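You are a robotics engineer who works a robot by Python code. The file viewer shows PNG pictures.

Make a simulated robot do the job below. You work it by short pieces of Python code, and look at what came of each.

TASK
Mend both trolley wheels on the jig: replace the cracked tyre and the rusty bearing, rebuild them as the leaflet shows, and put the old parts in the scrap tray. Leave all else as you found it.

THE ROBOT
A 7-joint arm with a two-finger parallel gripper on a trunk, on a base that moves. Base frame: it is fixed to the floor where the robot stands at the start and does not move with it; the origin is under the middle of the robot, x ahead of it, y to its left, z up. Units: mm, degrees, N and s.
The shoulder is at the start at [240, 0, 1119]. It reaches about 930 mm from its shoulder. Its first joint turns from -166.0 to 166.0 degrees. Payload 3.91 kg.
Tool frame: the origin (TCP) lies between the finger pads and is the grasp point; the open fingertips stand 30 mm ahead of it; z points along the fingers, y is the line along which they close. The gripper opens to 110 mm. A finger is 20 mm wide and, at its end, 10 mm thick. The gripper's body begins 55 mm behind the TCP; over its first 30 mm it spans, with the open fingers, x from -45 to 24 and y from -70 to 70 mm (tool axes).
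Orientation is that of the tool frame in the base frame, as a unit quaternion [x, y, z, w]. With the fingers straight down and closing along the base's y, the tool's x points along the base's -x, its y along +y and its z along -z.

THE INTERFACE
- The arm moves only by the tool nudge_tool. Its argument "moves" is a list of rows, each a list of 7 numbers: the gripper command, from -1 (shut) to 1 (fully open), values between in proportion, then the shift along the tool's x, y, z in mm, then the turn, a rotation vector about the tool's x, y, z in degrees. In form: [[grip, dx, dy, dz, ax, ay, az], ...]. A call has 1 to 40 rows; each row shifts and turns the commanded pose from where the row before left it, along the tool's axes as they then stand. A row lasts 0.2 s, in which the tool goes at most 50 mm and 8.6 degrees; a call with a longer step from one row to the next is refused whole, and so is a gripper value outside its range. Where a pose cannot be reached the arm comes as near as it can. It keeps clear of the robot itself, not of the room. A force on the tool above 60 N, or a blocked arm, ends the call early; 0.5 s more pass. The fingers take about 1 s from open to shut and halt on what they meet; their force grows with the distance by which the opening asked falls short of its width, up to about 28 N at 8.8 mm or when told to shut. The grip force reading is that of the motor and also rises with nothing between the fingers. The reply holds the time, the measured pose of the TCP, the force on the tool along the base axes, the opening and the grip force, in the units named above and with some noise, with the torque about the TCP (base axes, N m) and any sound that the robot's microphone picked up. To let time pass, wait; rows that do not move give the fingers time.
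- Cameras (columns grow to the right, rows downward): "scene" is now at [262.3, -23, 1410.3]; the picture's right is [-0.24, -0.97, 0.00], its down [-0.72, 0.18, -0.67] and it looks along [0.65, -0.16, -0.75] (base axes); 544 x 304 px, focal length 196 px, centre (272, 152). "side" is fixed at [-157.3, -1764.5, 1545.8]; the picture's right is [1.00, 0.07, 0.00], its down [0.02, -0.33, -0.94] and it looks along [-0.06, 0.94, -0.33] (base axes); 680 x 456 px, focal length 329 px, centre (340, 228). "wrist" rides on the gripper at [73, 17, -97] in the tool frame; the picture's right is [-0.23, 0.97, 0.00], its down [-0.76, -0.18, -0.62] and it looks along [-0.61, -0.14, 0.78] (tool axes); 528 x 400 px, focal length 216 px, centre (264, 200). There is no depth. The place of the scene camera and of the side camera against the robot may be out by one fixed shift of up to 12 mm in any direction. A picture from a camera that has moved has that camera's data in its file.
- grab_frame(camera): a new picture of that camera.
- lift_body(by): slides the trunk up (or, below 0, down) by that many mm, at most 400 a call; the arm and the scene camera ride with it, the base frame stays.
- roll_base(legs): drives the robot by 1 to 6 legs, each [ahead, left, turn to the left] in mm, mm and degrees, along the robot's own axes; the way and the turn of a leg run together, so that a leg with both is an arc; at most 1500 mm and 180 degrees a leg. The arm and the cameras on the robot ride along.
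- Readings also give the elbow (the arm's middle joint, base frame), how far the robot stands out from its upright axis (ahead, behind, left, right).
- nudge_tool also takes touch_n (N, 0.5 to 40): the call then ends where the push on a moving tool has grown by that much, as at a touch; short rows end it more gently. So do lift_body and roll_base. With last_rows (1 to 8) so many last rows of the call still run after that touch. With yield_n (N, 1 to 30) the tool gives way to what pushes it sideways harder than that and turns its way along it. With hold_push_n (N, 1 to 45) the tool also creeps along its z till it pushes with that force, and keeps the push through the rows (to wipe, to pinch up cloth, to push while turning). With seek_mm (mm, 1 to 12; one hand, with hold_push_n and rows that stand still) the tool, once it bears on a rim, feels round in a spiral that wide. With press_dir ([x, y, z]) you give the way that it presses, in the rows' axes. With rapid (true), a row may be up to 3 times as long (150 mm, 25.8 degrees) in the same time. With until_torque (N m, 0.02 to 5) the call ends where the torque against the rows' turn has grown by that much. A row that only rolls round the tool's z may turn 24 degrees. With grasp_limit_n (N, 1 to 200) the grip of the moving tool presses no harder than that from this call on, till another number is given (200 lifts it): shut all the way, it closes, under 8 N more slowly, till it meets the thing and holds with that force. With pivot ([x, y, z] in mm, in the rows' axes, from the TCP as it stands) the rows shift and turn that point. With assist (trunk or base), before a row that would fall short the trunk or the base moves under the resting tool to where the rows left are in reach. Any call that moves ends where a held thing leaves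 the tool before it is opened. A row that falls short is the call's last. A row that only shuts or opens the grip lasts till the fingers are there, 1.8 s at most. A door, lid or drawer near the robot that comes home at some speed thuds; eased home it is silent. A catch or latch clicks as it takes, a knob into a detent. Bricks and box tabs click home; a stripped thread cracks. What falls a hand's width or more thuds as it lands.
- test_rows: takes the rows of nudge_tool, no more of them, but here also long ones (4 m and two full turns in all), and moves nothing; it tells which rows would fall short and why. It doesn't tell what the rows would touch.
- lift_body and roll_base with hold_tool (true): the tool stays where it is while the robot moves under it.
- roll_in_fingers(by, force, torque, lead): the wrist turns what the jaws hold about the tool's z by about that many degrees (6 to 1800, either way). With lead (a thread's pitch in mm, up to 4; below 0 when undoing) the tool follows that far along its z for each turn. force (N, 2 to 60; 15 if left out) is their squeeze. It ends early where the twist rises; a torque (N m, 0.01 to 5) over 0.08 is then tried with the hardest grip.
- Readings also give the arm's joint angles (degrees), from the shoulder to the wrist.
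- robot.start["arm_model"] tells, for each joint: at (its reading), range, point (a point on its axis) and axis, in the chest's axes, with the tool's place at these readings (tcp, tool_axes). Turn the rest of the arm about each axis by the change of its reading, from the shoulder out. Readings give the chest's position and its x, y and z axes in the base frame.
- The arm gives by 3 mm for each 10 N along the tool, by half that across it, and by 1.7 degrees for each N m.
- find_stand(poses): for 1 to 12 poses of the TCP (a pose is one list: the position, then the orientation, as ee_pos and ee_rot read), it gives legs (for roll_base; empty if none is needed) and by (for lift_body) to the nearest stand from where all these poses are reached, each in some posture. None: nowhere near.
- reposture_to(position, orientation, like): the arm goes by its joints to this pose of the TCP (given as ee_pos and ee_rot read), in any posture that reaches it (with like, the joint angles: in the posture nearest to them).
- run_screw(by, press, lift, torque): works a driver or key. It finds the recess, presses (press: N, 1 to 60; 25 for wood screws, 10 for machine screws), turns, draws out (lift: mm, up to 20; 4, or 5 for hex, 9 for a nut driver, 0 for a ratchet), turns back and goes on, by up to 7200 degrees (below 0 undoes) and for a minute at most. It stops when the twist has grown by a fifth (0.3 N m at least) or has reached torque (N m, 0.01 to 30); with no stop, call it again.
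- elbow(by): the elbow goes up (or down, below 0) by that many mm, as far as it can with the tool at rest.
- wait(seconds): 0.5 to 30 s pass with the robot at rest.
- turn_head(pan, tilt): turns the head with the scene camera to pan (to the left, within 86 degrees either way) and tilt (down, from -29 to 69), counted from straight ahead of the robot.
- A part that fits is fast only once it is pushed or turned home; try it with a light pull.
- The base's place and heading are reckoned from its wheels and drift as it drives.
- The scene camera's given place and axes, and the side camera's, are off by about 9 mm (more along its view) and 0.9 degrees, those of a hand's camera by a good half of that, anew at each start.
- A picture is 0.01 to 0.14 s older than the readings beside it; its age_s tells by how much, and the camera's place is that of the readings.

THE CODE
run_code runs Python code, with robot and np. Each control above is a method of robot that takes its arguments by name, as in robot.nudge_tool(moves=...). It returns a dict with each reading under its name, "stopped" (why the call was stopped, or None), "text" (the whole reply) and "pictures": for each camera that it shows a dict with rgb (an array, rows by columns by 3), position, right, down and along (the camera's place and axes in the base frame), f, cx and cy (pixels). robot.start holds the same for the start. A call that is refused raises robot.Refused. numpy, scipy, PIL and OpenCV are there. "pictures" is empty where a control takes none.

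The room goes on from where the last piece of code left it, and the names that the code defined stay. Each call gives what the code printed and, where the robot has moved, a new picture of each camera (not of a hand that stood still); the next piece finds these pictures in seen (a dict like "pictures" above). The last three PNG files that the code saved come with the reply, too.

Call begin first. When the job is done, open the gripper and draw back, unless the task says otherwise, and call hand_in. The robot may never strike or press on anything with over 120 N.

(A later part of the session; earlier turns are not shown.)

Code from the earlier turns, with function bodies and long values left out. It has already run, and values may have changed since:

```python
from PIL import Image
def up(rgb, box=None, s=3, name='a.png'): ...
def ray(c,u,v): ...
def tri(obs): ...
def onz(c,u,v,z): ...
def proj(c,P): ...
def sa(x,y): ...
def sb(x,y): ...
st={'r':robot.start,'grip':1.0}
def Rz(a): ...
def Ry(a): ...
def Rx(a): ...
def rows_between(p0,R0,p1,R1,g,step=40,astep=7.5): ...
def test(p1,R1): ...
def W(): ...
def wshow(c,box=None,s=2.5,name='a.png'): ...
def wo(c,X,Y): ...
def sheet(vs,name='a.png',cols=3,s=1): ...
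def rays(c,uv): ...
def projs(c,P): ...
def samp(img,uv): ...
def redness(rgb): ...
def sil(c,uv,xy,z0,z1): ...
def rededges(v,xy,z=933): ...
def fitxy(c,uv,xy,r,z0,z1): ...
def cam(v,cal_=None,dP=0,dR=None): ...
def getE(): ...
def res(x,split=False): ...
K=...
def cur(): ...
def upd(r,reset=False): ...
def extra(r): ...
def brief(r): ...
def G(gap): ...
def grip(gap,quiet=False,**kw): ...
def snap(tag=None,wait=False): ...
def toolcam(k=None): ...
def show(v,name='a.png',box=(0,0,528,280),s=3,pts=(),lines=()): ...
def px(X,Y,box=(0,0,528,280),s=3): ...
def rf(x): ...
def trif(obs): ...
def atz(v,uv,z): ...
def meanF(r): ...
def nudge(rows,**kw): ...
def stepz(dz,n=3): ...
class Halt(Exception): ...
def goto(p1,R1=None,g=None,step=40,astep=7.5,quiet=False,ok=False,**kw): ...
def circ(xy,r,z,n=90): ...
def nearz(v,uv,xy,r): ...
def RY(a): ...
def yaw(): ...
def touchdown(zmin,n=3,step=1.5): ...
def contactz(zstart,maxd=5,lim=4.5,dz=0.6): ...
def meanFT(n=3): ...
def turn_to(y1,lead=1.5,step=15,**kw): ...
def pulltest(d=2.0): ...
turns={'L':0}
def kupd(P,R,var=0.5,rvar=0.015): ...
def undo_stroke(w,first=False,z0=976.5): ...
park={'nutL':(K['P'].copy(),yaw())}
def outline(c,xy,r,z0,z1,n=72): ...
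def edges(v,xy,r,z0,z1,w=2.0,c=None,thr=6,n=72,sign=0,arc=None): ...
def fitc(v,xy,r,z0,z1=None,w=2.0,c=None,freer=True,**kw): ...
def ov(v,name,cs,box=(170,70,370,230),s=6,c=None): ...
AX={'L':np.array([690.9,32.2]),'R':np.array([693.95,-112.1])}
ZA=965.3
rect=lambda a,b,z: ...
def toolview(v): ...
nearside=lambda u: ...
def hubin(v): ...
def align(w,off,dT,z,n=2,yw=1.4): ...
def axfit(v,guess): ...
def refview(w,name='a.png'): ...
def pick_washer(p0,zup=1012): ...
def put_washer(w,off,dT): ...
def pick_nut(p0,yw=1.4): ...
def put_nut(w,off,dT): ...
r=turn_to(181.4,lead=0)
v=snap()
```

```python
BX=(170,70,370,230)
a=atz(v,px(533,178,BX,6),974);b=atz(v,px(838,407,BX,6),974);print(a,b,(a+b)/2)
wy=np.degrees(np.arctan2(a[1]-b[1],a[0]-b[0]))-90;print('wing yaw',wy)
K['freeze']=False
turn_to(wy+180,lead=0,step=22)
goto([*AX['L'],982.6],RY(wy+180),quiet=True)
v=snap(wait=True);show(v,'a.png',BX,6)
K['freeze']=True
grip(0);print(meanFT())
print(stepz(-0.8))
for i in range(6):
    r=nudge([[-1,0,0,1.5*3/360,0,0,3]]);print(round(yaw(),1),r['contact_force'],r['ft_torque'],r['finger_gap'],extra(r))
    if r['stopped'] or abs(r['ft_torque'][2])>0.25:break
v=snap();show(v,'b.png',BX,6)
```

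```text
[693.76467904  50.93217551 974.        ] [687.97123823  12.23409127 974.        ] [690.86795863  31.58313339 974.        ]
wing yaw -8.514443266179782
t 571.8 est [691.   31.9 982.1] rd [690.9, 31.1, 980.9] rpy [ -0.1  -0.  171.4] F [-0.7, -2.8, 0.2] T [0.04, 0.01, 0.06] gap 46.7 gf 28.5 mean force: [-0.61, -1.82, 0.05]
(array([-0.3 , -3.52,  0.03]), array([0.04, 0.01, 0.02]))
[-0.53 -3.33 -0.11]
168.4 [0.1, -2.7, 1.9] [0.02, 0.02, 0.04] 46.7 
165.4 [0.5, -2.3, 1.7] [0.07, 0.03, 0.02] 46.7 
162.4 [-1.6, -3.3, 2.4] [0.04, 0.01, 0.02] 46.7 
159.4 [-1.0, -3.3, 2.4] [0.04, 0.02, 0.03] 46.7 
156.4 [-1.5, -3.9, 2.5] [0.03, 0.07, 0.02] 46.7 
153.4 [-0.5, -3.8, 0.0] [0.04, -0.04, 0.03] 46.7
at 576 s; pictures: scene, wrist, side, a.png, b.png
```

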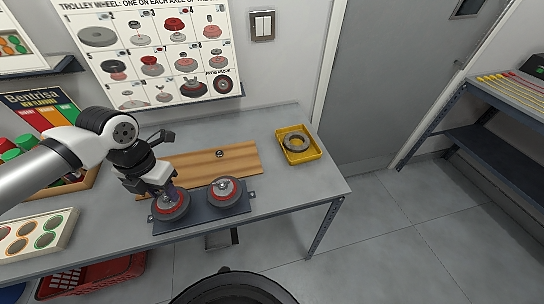

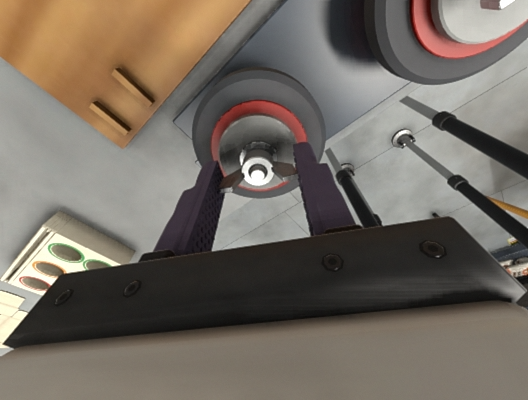

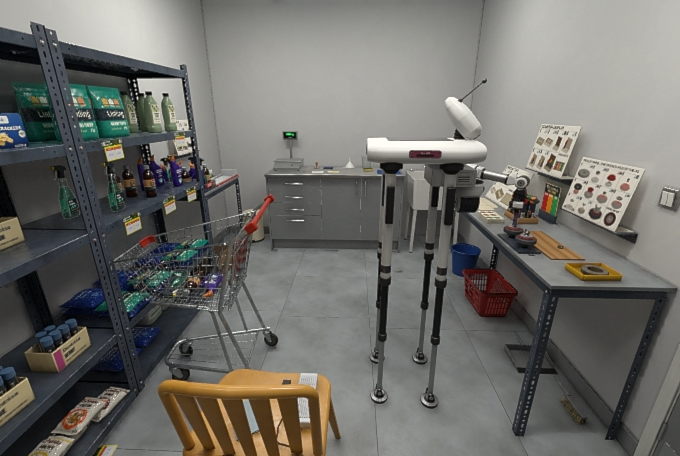

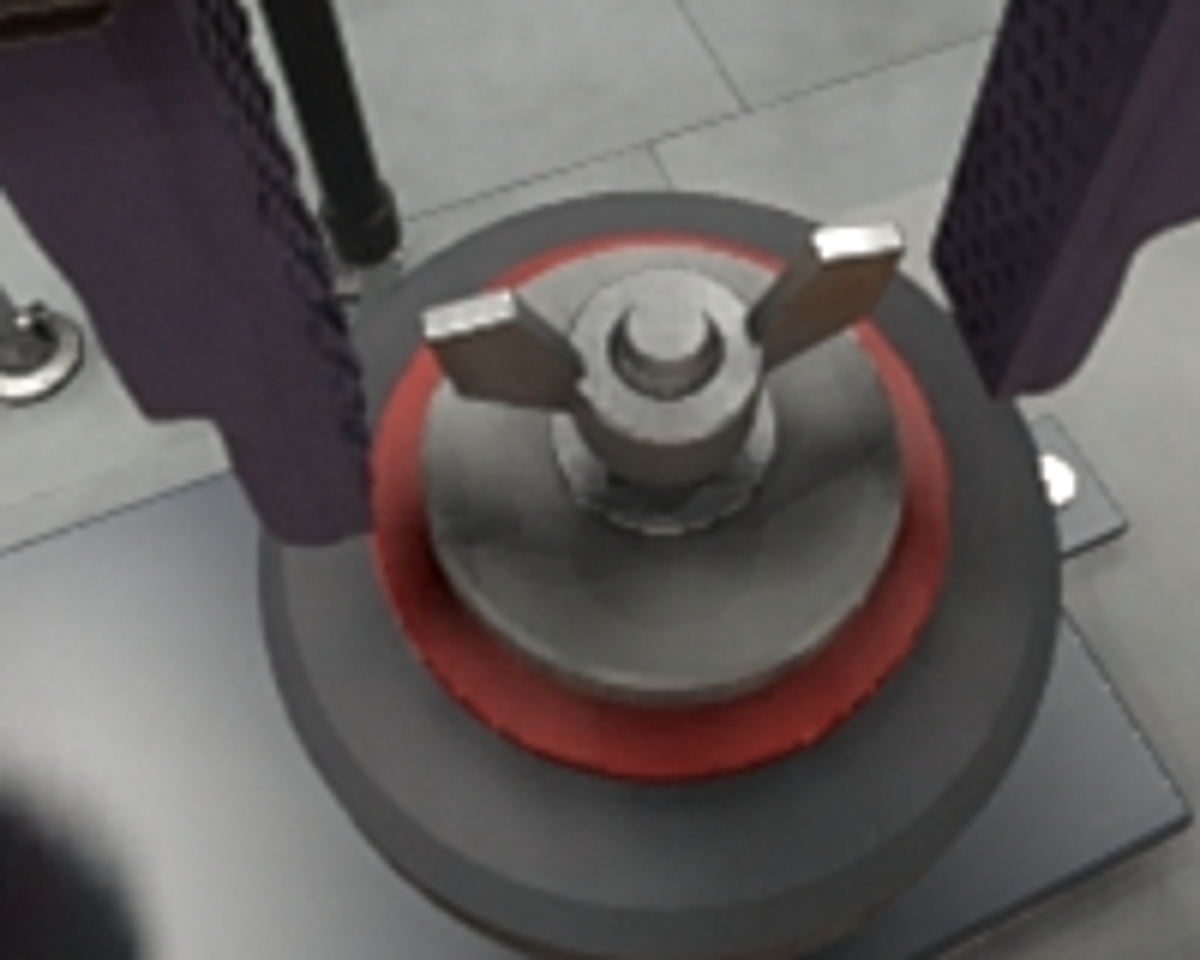

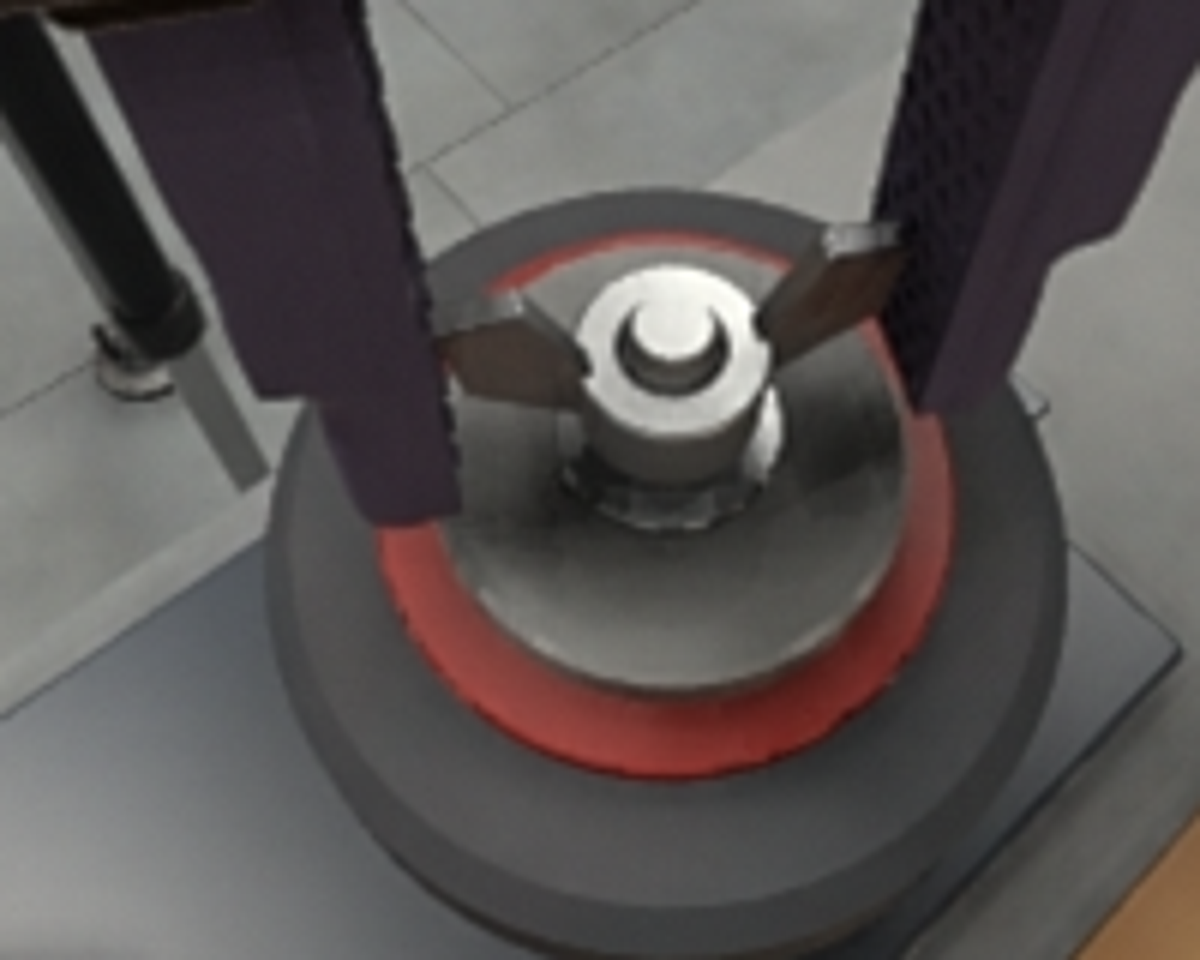

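```python
goto(K['P']+[0,-0.4,0],quiet=True)
r=turn_to(1.4,lead=1.5,step=10,until_torque=0.15);brief(r)
print(pulltest(2.5))
done={'L':(171.4-1.4)/360}
def do_stroke(w,z0=982.6,pull=False):
    grip(64,quiet=True);K['freeze']=False;turn_to(181.4,lead=0,step=22)
    goto([*AX[w],z0-1.5*done[w]],RY(181.4),quiet=True)
    grip(0,quiet=True);K['freeze']=True;gp=st['r']['finger_gap']
    if not 45<gp<48:raise Halt('gap %s'%gp)
    r=turn_to(1.4,lead=1.5,step=10,until_torque=0.15);done[w]+=(181.4-yaw())/360
    print(round(done[w],2),'z',K['P'].round(1),'yaw',round(yaw(),1),'gap',gp,r['finger_gap'],'F',r['contact_force'],'T',r['ft_torque'],extra(r),pulltest() if pull and not r['stopped'] else '')
    return r
if not r['stopped']:
    for i in range(3):
        r=do_stroke('L',pull=True)
        if r['stopped']:break
v=snap();show(v,'a.png',BX,6)
```

```text
t 579.9 est [691.   31.5 980.6] rd [690.5, 31.6, 981.2] rpy [ 0.1 -0.   1.4] F [-3.7, -2.4, 0.7] T [0.07, 0.1, 0.05] gap 46.7 gf 27.3 
(array([-3.5, -2.1,  0. ]), np.float64(-7.1))
0.97 z [690.5  31.6 981.3] yaw 1.4 gap 46.6 46.6 F [-1.1, -2.9, -1.4] T [-0.01, -0.02, 0.02]  (array([-1.7, -2.9, -0. ]), np.float64(-2.5))
1.47 z [691.3  31.8 981. ] yaw 1.4 gap 46.7 46.7 F [3.0, -3.8, 0.0] T [0.06, -0.03, 0.04]  (array([ 2.5, -4. ,  0.2]), np.float64(-2.5))
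1.97 z [690.3  31.5 979.5] yaw 1.4 gap 46.6 46.6 F [5.3, -1.0, 0.1] T [0.03, -0.02, 0.03]  (array([ 5.4, -1.7, -0. ]), np.float64(-5.3))
at 617 s; pictures: scene, wrist, side, a.png
```

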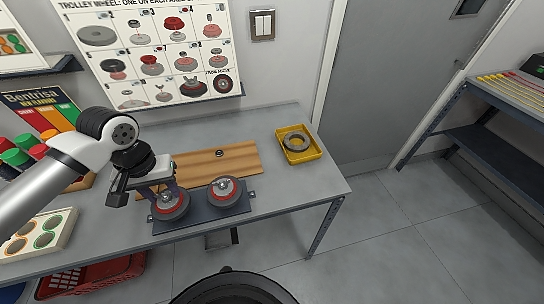

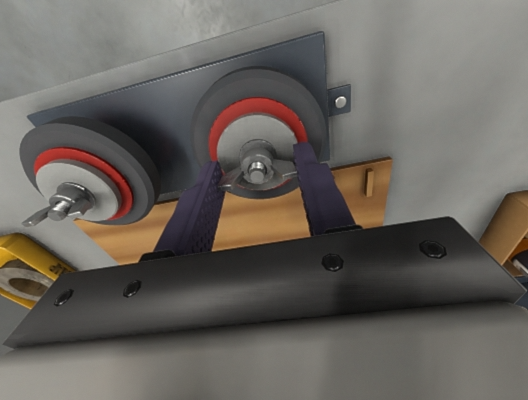

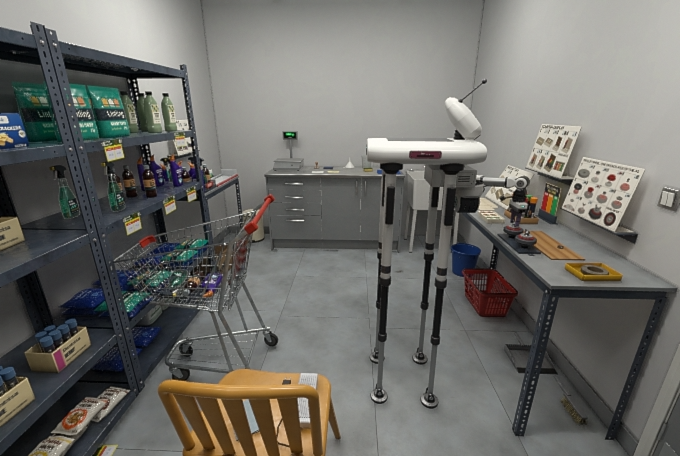

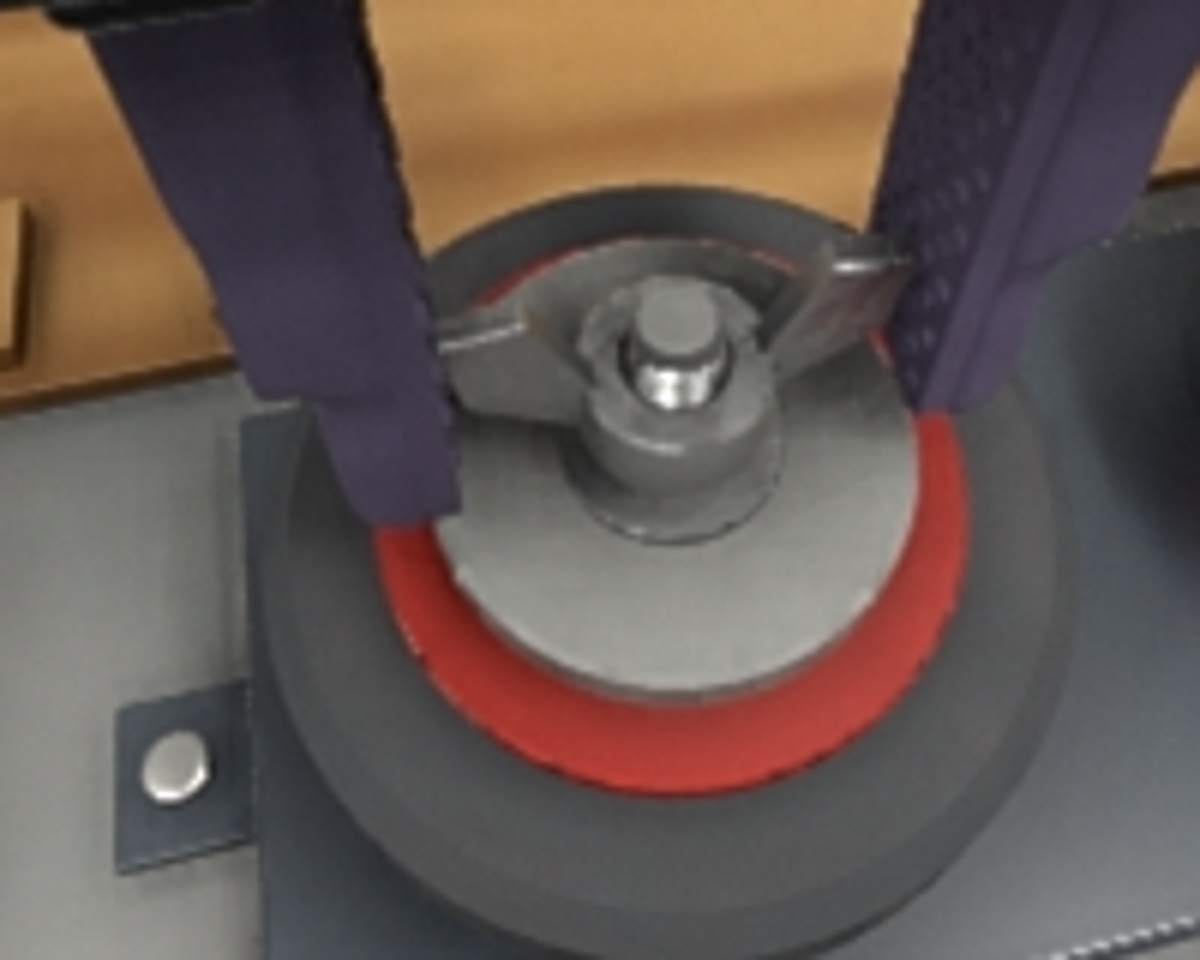

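```python
AX['L']=np.array([690.9,31.2])
for i in range(7):
    r=do_stroke('L')
    if r['stopped']:break
print(meanFT())
v=snap();show(v,'a.png',BX,6)
```

```text
2.47 z [691.6  30.9 978.3] yaw 1.4 gap 46.7 46.7 F [-4.6, 1.3, -0.2] T [-0.09, 0.01, 0.01]  
2.97 z [691.7  31.2 978.4] yaw 1.4 gap 46.9 46.9 F [-4.1, -1.7, -1.3] T [-0.07, 0.05, 0.02]  
3.47 z [690.3  31.  977.5] yaw 1.4 gap 46.6 46.6 F [2.4, -1.3, -0.6] T [0.03, 0.0, 0.02]  
3.93 z [690.9  32.  977.8] yaw 16.6 gap 46.7 46.7 F [-1.0, 0.2, -0.3] T [-0.01, -0.01, -0.21] stopped in row 18: the torque grew by the amount asked; the commanded pose is now the measured one 
(array([-0.28,  0.33, -0.1 ]), array([ 0.05,  0.03, -0.2 ]))
at 656 s; pictures: scene, wrist, side, a.png
```

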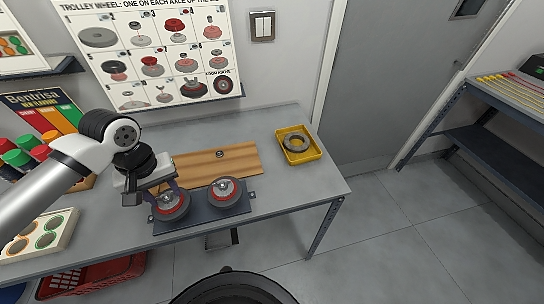

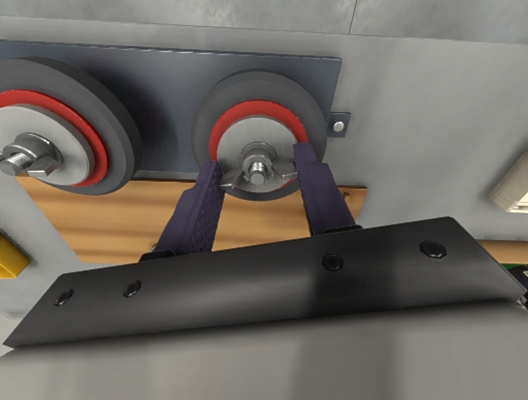

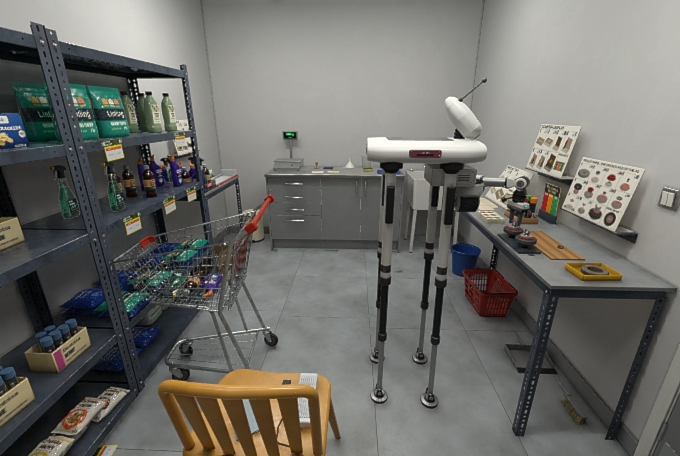

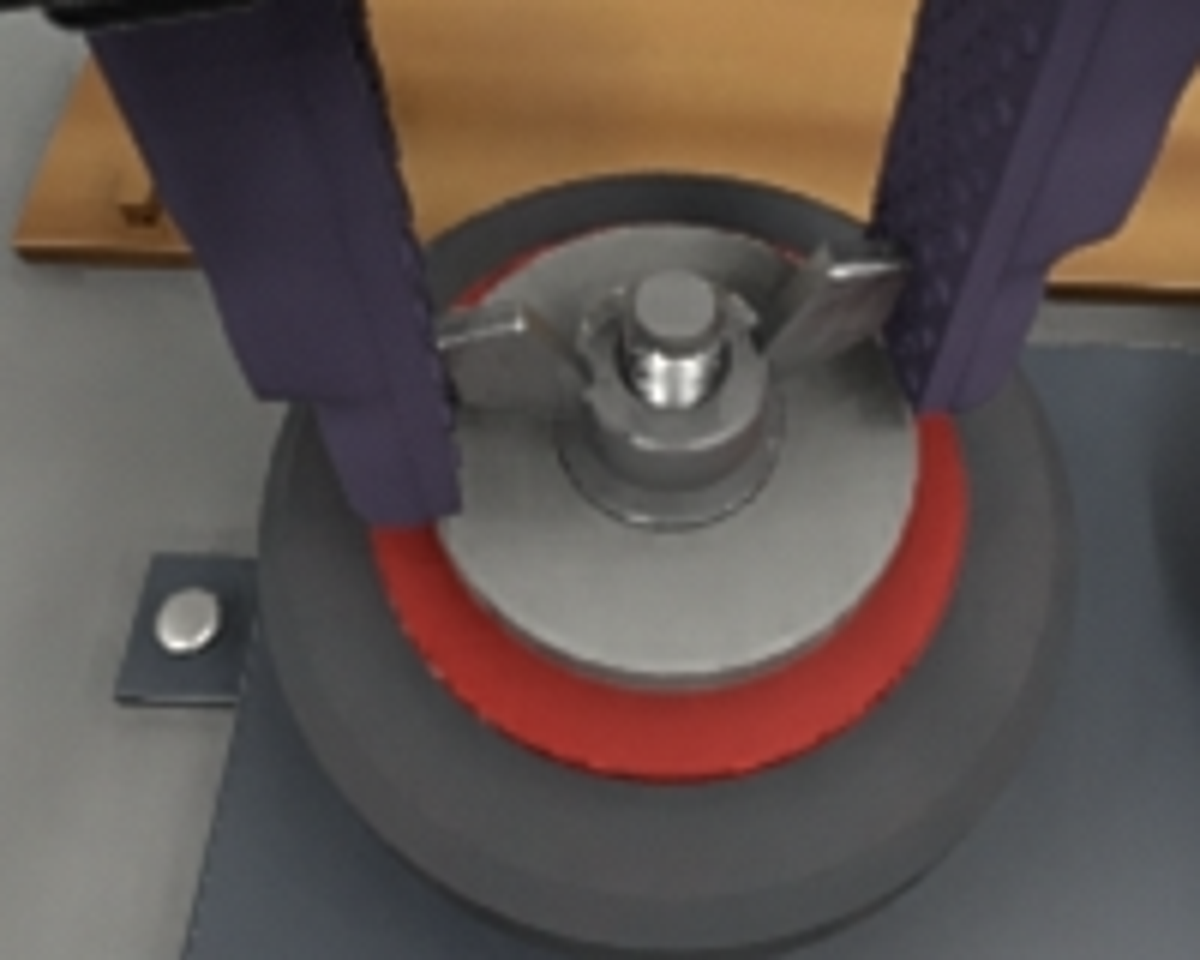

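```python
def tighten(target=0.35,ymin=-8):
    L=[]
    while yaw()>ymin:
        r=nudge([[-1,0,0,0,0,0,2]]);L.append(r['ft_torque'][2]);print(round(yaw(),1),r['contact_force'],r['ft_torque'],r['finger_gap'],extra(r))
        if r['stopped'] or r['finger_gap']<45 or L[-1]>target+.06 or (len(L)>1 and (L[-1]+L[-2])/2>target):break
tighten()
v=snap();show(v,'a.png',BX,6)
```

```text
14.6 [-0.5, 0.0, -0.1] [0.01, 0.0, 0.21] 46.7 
12.6 [0.2, 0.3, 0.1] [-0.01, -0.03, 0.25] 46.7 
10.6 [0.3, 0.7, -0.3] [-0.01, 0.02, 0.26] 46.7 
8.6 [-0.4, -0.8, -0.5] [0.01, 0.02, 0.29] 46.7 
6.6 [0.8, -0.9, -0.5] [0.01, 0.04, 0.31] 46.7 
4.6 [0.2, -0.1, 0.4] [0.01, 0.01, 0.33] 46.7 
2.6 [-0.9, -0.2, -0.1] [-0.01, -0.01, 0.31] 46.7 
  (tracker reset, off by [ 0.   0.1 -0.1] [-0.   0.1  1.5] )
2.1 [0.1, -0.5, 0.5] [0.0, -0.06, 0.42] 46.7
at 660 s; pictures: scene, wrist, side, a.png
```

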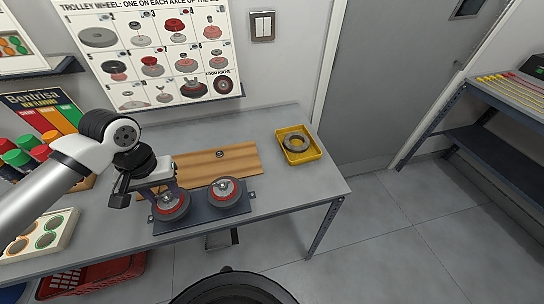

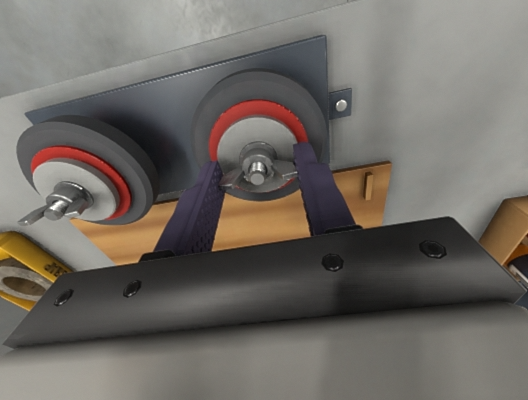

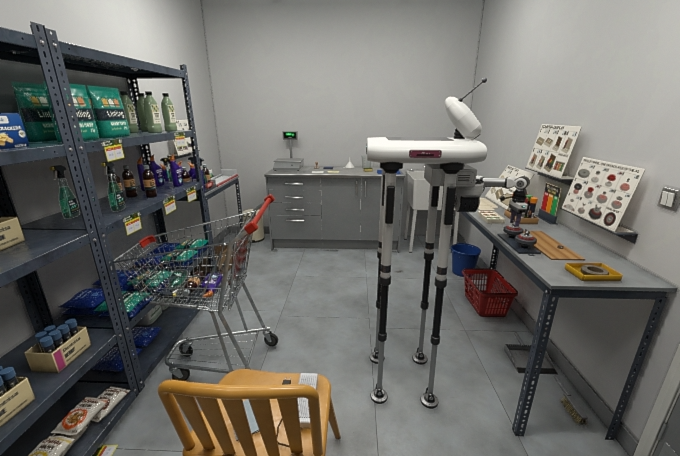

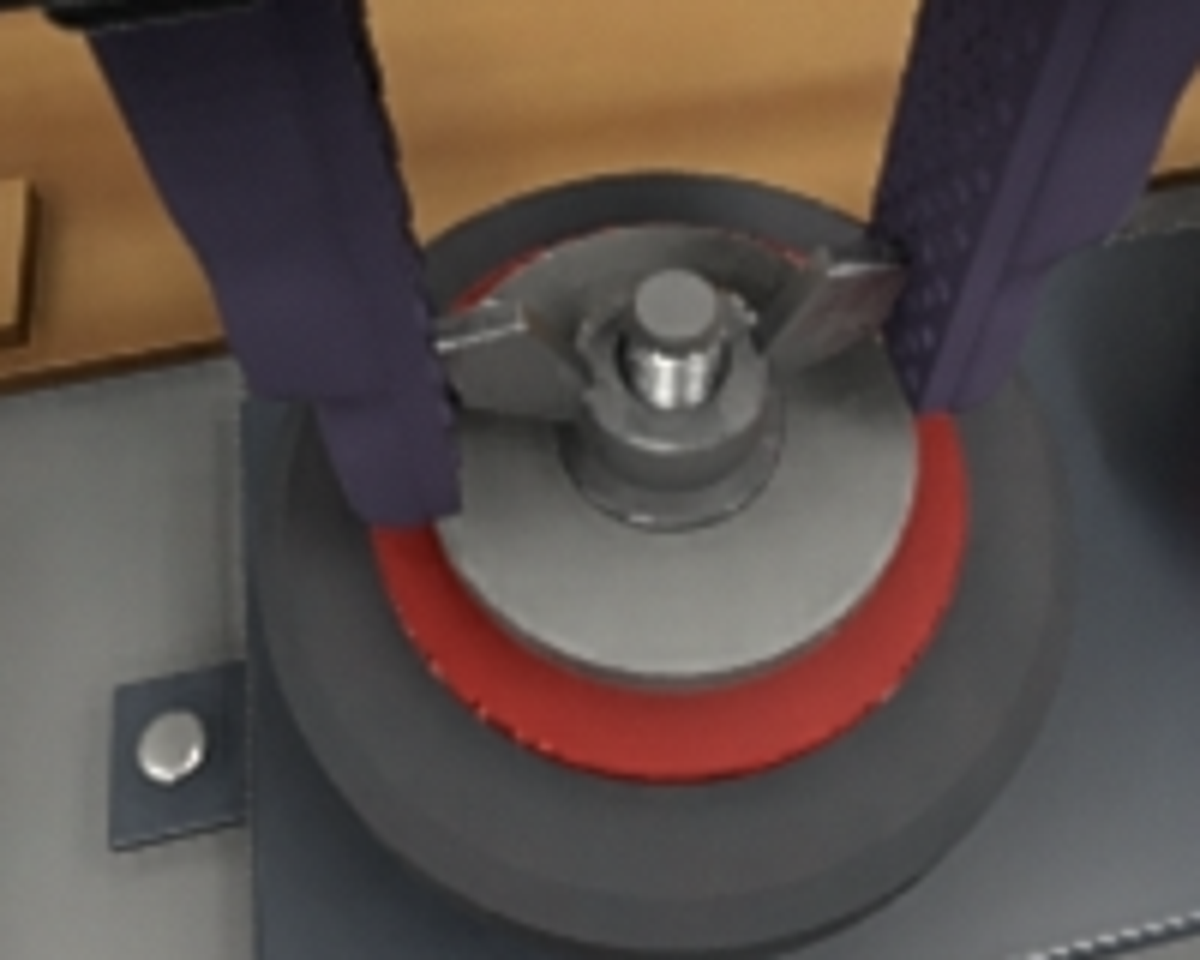

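```python
grip(64);K['freeze']=False;K['vr']=0.5;K['vp']=0.5;K['last']=None
upd(robot.wait(seconds=0.5));v=snap()
goto([*AX['L'],1012],RY(1.4),step=10)
goto([*AX['R'],1010],RY(1.4),g=G(70))
v=snap(wait=True);ft=fitc(v,AX['R'],50.3,908,923,w=2.5,freer=False,arc=nearside);fa=axfit(v,ft[:2]);print(fa,ft,K['P'])
ov(v,'a.png',[(fa[:2],4.1,ZA),(ft[:2],50.3,923)])
K['freeze']=True
goto([*fa[:2],976.5],step=10)
grip(0);print(meanFT())
for i in range(3):
    r=nudge([[-1,0,0,-1.5*3/360,0,0,-3]]);print(round(yaw(),1),r['contact_force'],r['ft_torque'],r['finger_gap'],extra(r))
v=snap();show(v,'b.png',BX,6)
```

```text
t 660.9 est [690.9  32.1 977.7] rd [691.0, 32.0, 977.7] rpy [-0.1  0.1  2.1] F [-0.5, 0.2, 0.1] T [0.02, -0.01, 0.02] gap 63.7 gf 0.2 mean force: [-0.04, -0.27, 0.05]
t 662.6 est [ 690.7   30.9 1012.1] rd [690.4, 30.4, 1012.2] rpy [-0.   0.   1.3] F [0.1, -0.5, 0.2] T [-0.02, -0.02, 0.01] gap 63.7 gf 0.1 
t 663.9 est [ 694.5 -112.4 1009.3] rd [695.1, -112.8, 1008.5] rpy [0.1 0.1 1.3] F [-0.5, 0.4, 0.5] T [0.02, -0.01, -0.01] gap 69.6 gf 0.0 
[ 694.38 -112.17    4.1     0.08   48.  ] [ 694.   -112.09   50.3     0.05   34.  ] [ 694.4812858 -112.2119056 1009.4420791]
t 665.5 est [ 694.4 -112.2  976.5] rd [693.5, -112.0, 976.7] rpy [0.  0.1 1.2] F [0.1, -0.8, -0.3] T [-0.02, 0.0, 0.01] gap 69.6 gf 0.0 
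t 666.7 est [ 694.4 -112.2  976.5] rd [693.5, -111.8, 976.8] rpy [0.  0.1 1.2] F [0.2, 0.0, 0.2] T [0.01, -0.02, -0.01] gap 46.8 gf 27.5 mean force: [0.01, 0.39, -0.03]
(array([-0.08,  0.36, -0.11]), array([0.01, 0.01, 0.  ]))
4.2 [0.3, 0.3, 0.7] [0.02, 0.0, -0.25] 46.8 
7.2 [-0.9, 0.5, 0.3] [-0.01, -0.02, -0.29] 46.8 
10.2 [0.0, 0.4, -0.4] [0.01, -0.03, -0.28] 46.8
at 669 s; pictures: scene, wrist, side, a.png, b.png
```

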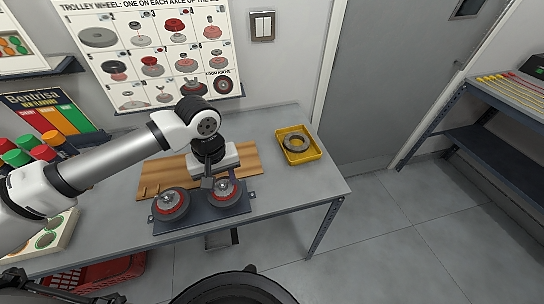

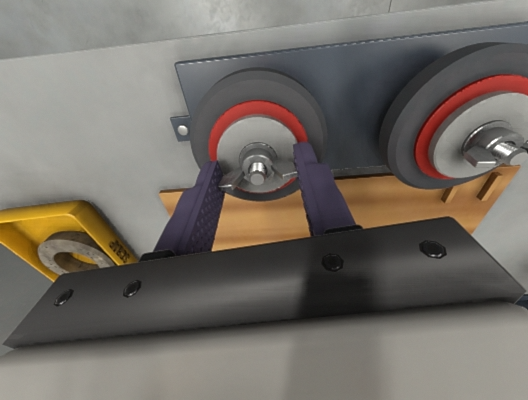

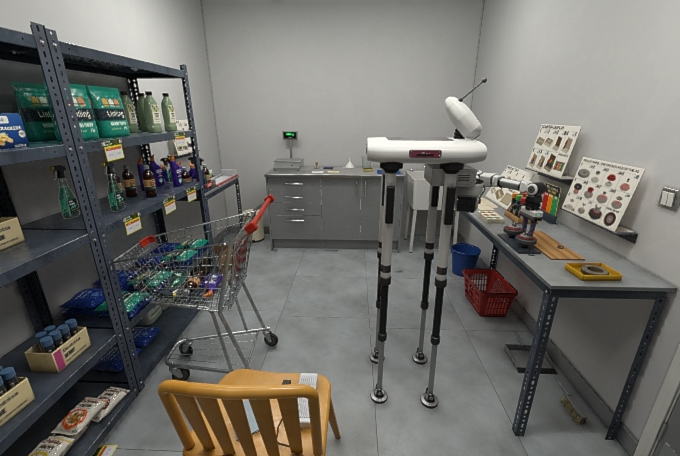

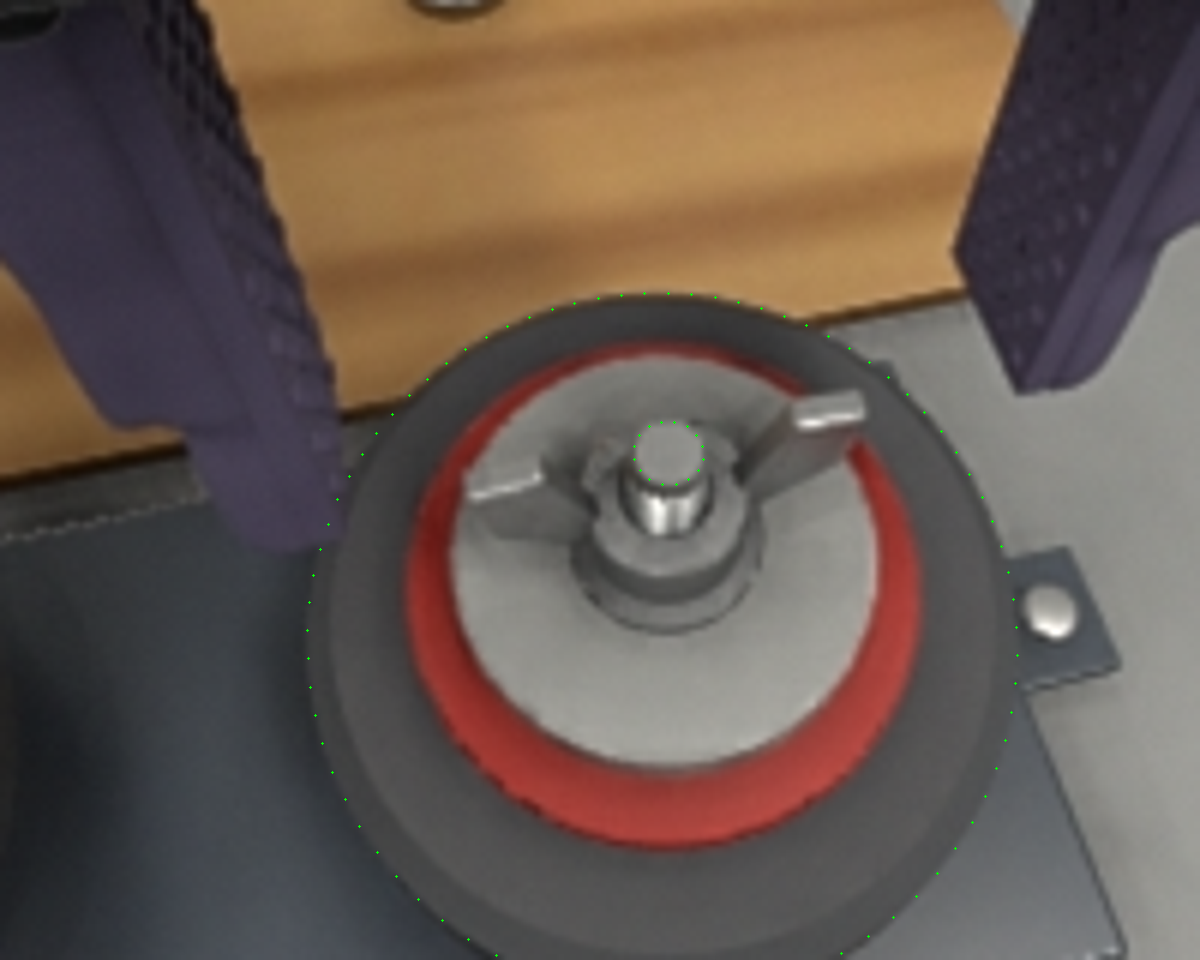

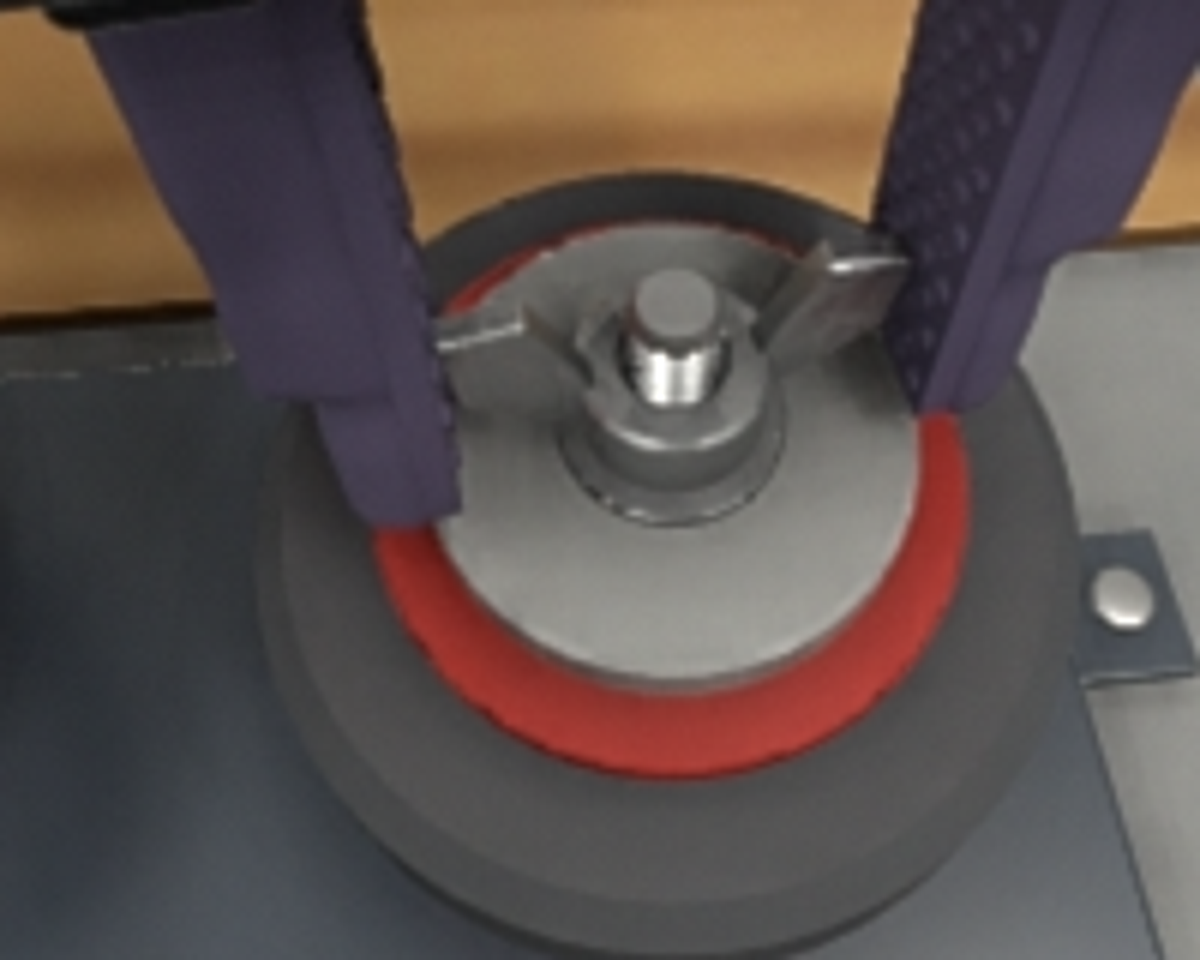

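```python
AX['R']=np.array([694.2,-112.1]);turns['R']=0
Fp=undo_stroke('R',True)
while turns['R']<4 and Fp<-1.5:
    Fp=undo_stroke('R')
if Fp<-1.5:
    print(stepz(1.5))
    r=turn_to(221.4,step=5,until_torque=0.15);brief(r)
    print(pulltest())
v=snap();show(v,'a.png',BX,6)
```

```text
0.5 z [ 694.4 -112.2  977.3] gap 46.8 46.8 T [0.0, -0.03, -0.05] F [-0.2 -0.3  0.3] pull -6.0 
1.0 z [ 693.7 -112.6  979.4] gap 46.5 46.5 T [0.01, -0.03, 0.01] F [ 3.  -1.5  0.1] pull -4.2 
1.5 z [ 694.  -112.6  978.6] gap 46.7 46.7 T [-0.03, 0.1, -0.06] F [-5.4 -2.1 -1.6] pull -4.1 
2.0 z [ 694.5 -112.   979.3] gap 46.8 46.8 T [0.02, 0.0, -0.05] F [-0.8 -3.2  0.2] pull -2.6 
2.5 z [ 694.  -112.6  980.3] gap 46.5 46.5 T [0.05, -0.04, -0.01] F [ 2.6 -0.8  0.1] pull -5.3 
3.0 z [ 694.2 -112.2  980.9] gap 46.6 46.6 T [-0.12, -0.04, 0.0] F [ 2.1 -2.2 -0.2] pull -5.0 
3.5 z [ 694.2 -111.7  981.7] gap 46.5 46.5 T [-0.05, -0.04, -0.03] F [-1.1 -2.6  0.1] pull -5.4 
4.0 z [ 693.6 -112.3  983.1] gap 46.6 46.6 T [-0.01, -0.03, 0.0] F [ 2.4 -0.1  0.5] pull -0.1
at 747 s; pictures: scene, wrist, side, a.png
```

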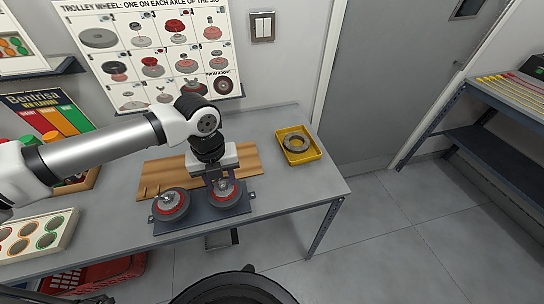

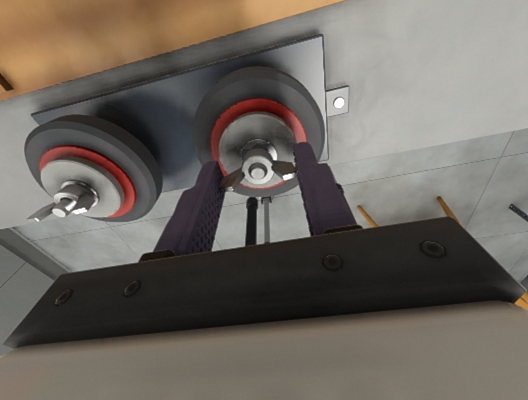

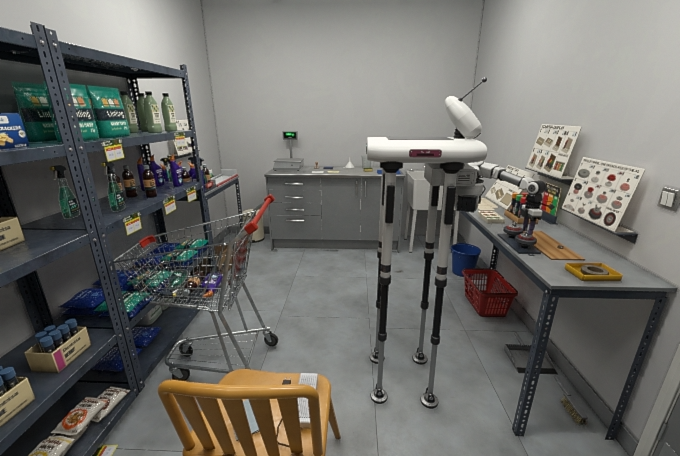

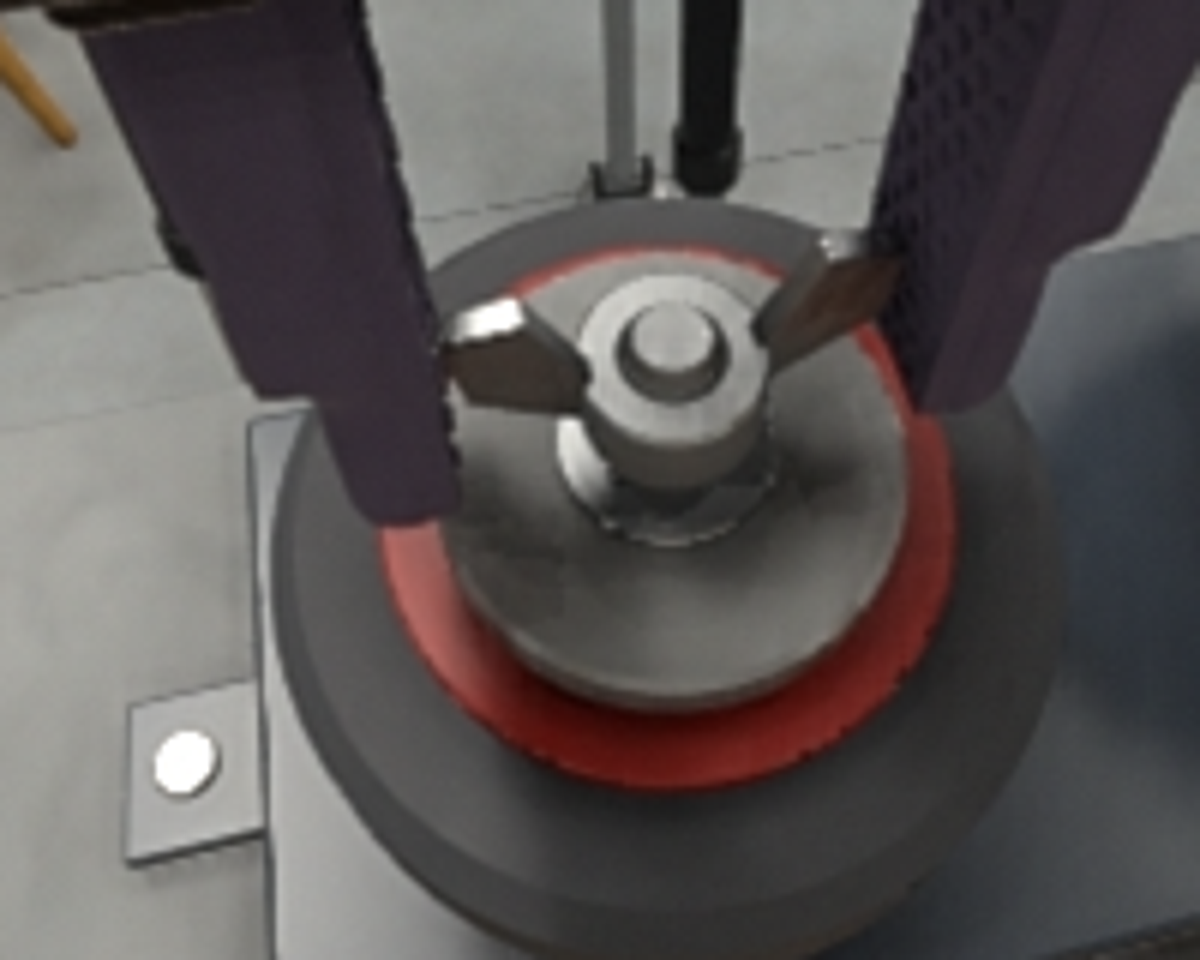

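```python
for i in range(3):
    F=stepz(2);print(F,st['r']['finger_gap'])
    if F[2]<-3:raise Halt('nut held')
goto(K['P']+[0,0,16],step=3);K['freeze']=False
goto(K['P']+[0,0,25],step=10,quiet=True)
NUT=np.array([888.,110.])
goto([800,0,1030],RY(91.4),step=25,quiet=True)
goto([*NUT,1000],RY(1.4),step=25,quiet=True)
goto([*NUT,912],step=20)
zc=contactz(905,8,lim=2.0);print(zc)
goto([*K['P'][:2],zc],quiet=True);park['nutR']=(K['P'].copy(),yaw())
grip(62);v=snap();show(v,'a.png',BX,6)
goto(K['P']+[0,0,30],step=10,quiet=True)
goto([*NUT,1020],quiet=True);goto([*AX['R'],1015],RY(1.4),g=G(36),quiet=True);goto([*AX['R'],1003],quiet=True)
v=snap(wait=True);K['freeze']=True;ft=fitc(v,AX['R'],50.3,908,923,w=2.5,freer=False,arc=nearside);fa=axfit(v,ft[:2]);print(fa,ft,K['P'])
goto([*fa[:2],978],step=10,quiet=True)
zc=contactz(972,5,lim=2.0);print(zc)
goto([*K['P'][:2],zc+0.15],quiet=True)
grip(0)
print(stepz(3),stepz(3),st['r']['finger_gap'])
v=snap();show(v,'b.png',BX,6)
```

```text
[-0.16 -0.06 -0.4 ] 46.6
[ 1.39 -0.8  -0.89] 46.6
[ 0.01 -0.04 -0.46] 46.6
t 751.0 est [ 693.6 -112.3 1005.1] rd [693.9, -112.9, 1005.1] rpy [   0.    -0.  -178.6] F [0.7, 0.8, -0.7] T [0.0, -0.02, 0.0] gap 46.6 gf 28.1 
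t 759.2 est [888.2 109.3 912.3] rd [888.4, 108.5, 912.7] rpy [0.1 0.  1.5] F [0.2, -0.6, 0.4] T [0.04, -0.01, 0.01] gap 46.6 gf 27.5 
[(np.float64(904.6), np.float64(-0.1)), (np.float64(904.0), np.float64(-0.4)), (np.float64(903.4), np.float64(-0.4)), (np.float64(902.8), np.float64(-0.4)), (np.float64(902.2), np.float64(2.0)), (np.float64(901.6), np.float64(2.6))]
902.7274053593416
t 766.7 est [888.2 109.8 902.7] rd [888.1, 111.1, 903.1] rpy [0.1 0.  1.6] F [0.6, 0.1, -0.1] T [0.0, -0.03, 0.0] gap 61.8 gf 0.1 mean force: [-0.05, -0.02, -0.15]
[ 695.2  -112.84    4.1     0.08   48.  ] [ 694.96 -112.69   50.3     0.05   33.  ] [ 694.29148004 -111.81710661 1003.36612168]
[(np.float64(971.4), np.float64(-0.0)), (np.float64(970.8), np.float64(-0.2)), (np.float64(970.2), np.float64(-0.2)), (np.float64(969.6), np.float64(2.3))]
970.5583333333332
t 778.5 est [ 695.2 -112.8  970.7] rd [695.0, -113.1, 969.1] rpy [ 0.1 -0.1  1.3] F [0.8, -0.3, 0.4] T [0.04, -0.03, -0.02] gap 24.9 gf 28.1 mean force: [-0.07, -0.23, 0.41]
[ 0.33 -0.11 -0.17] [ 0.1  -0.05  0.04] 24.9
at 780 s; pictures: scene, wrist, side, a.png, b.png
```

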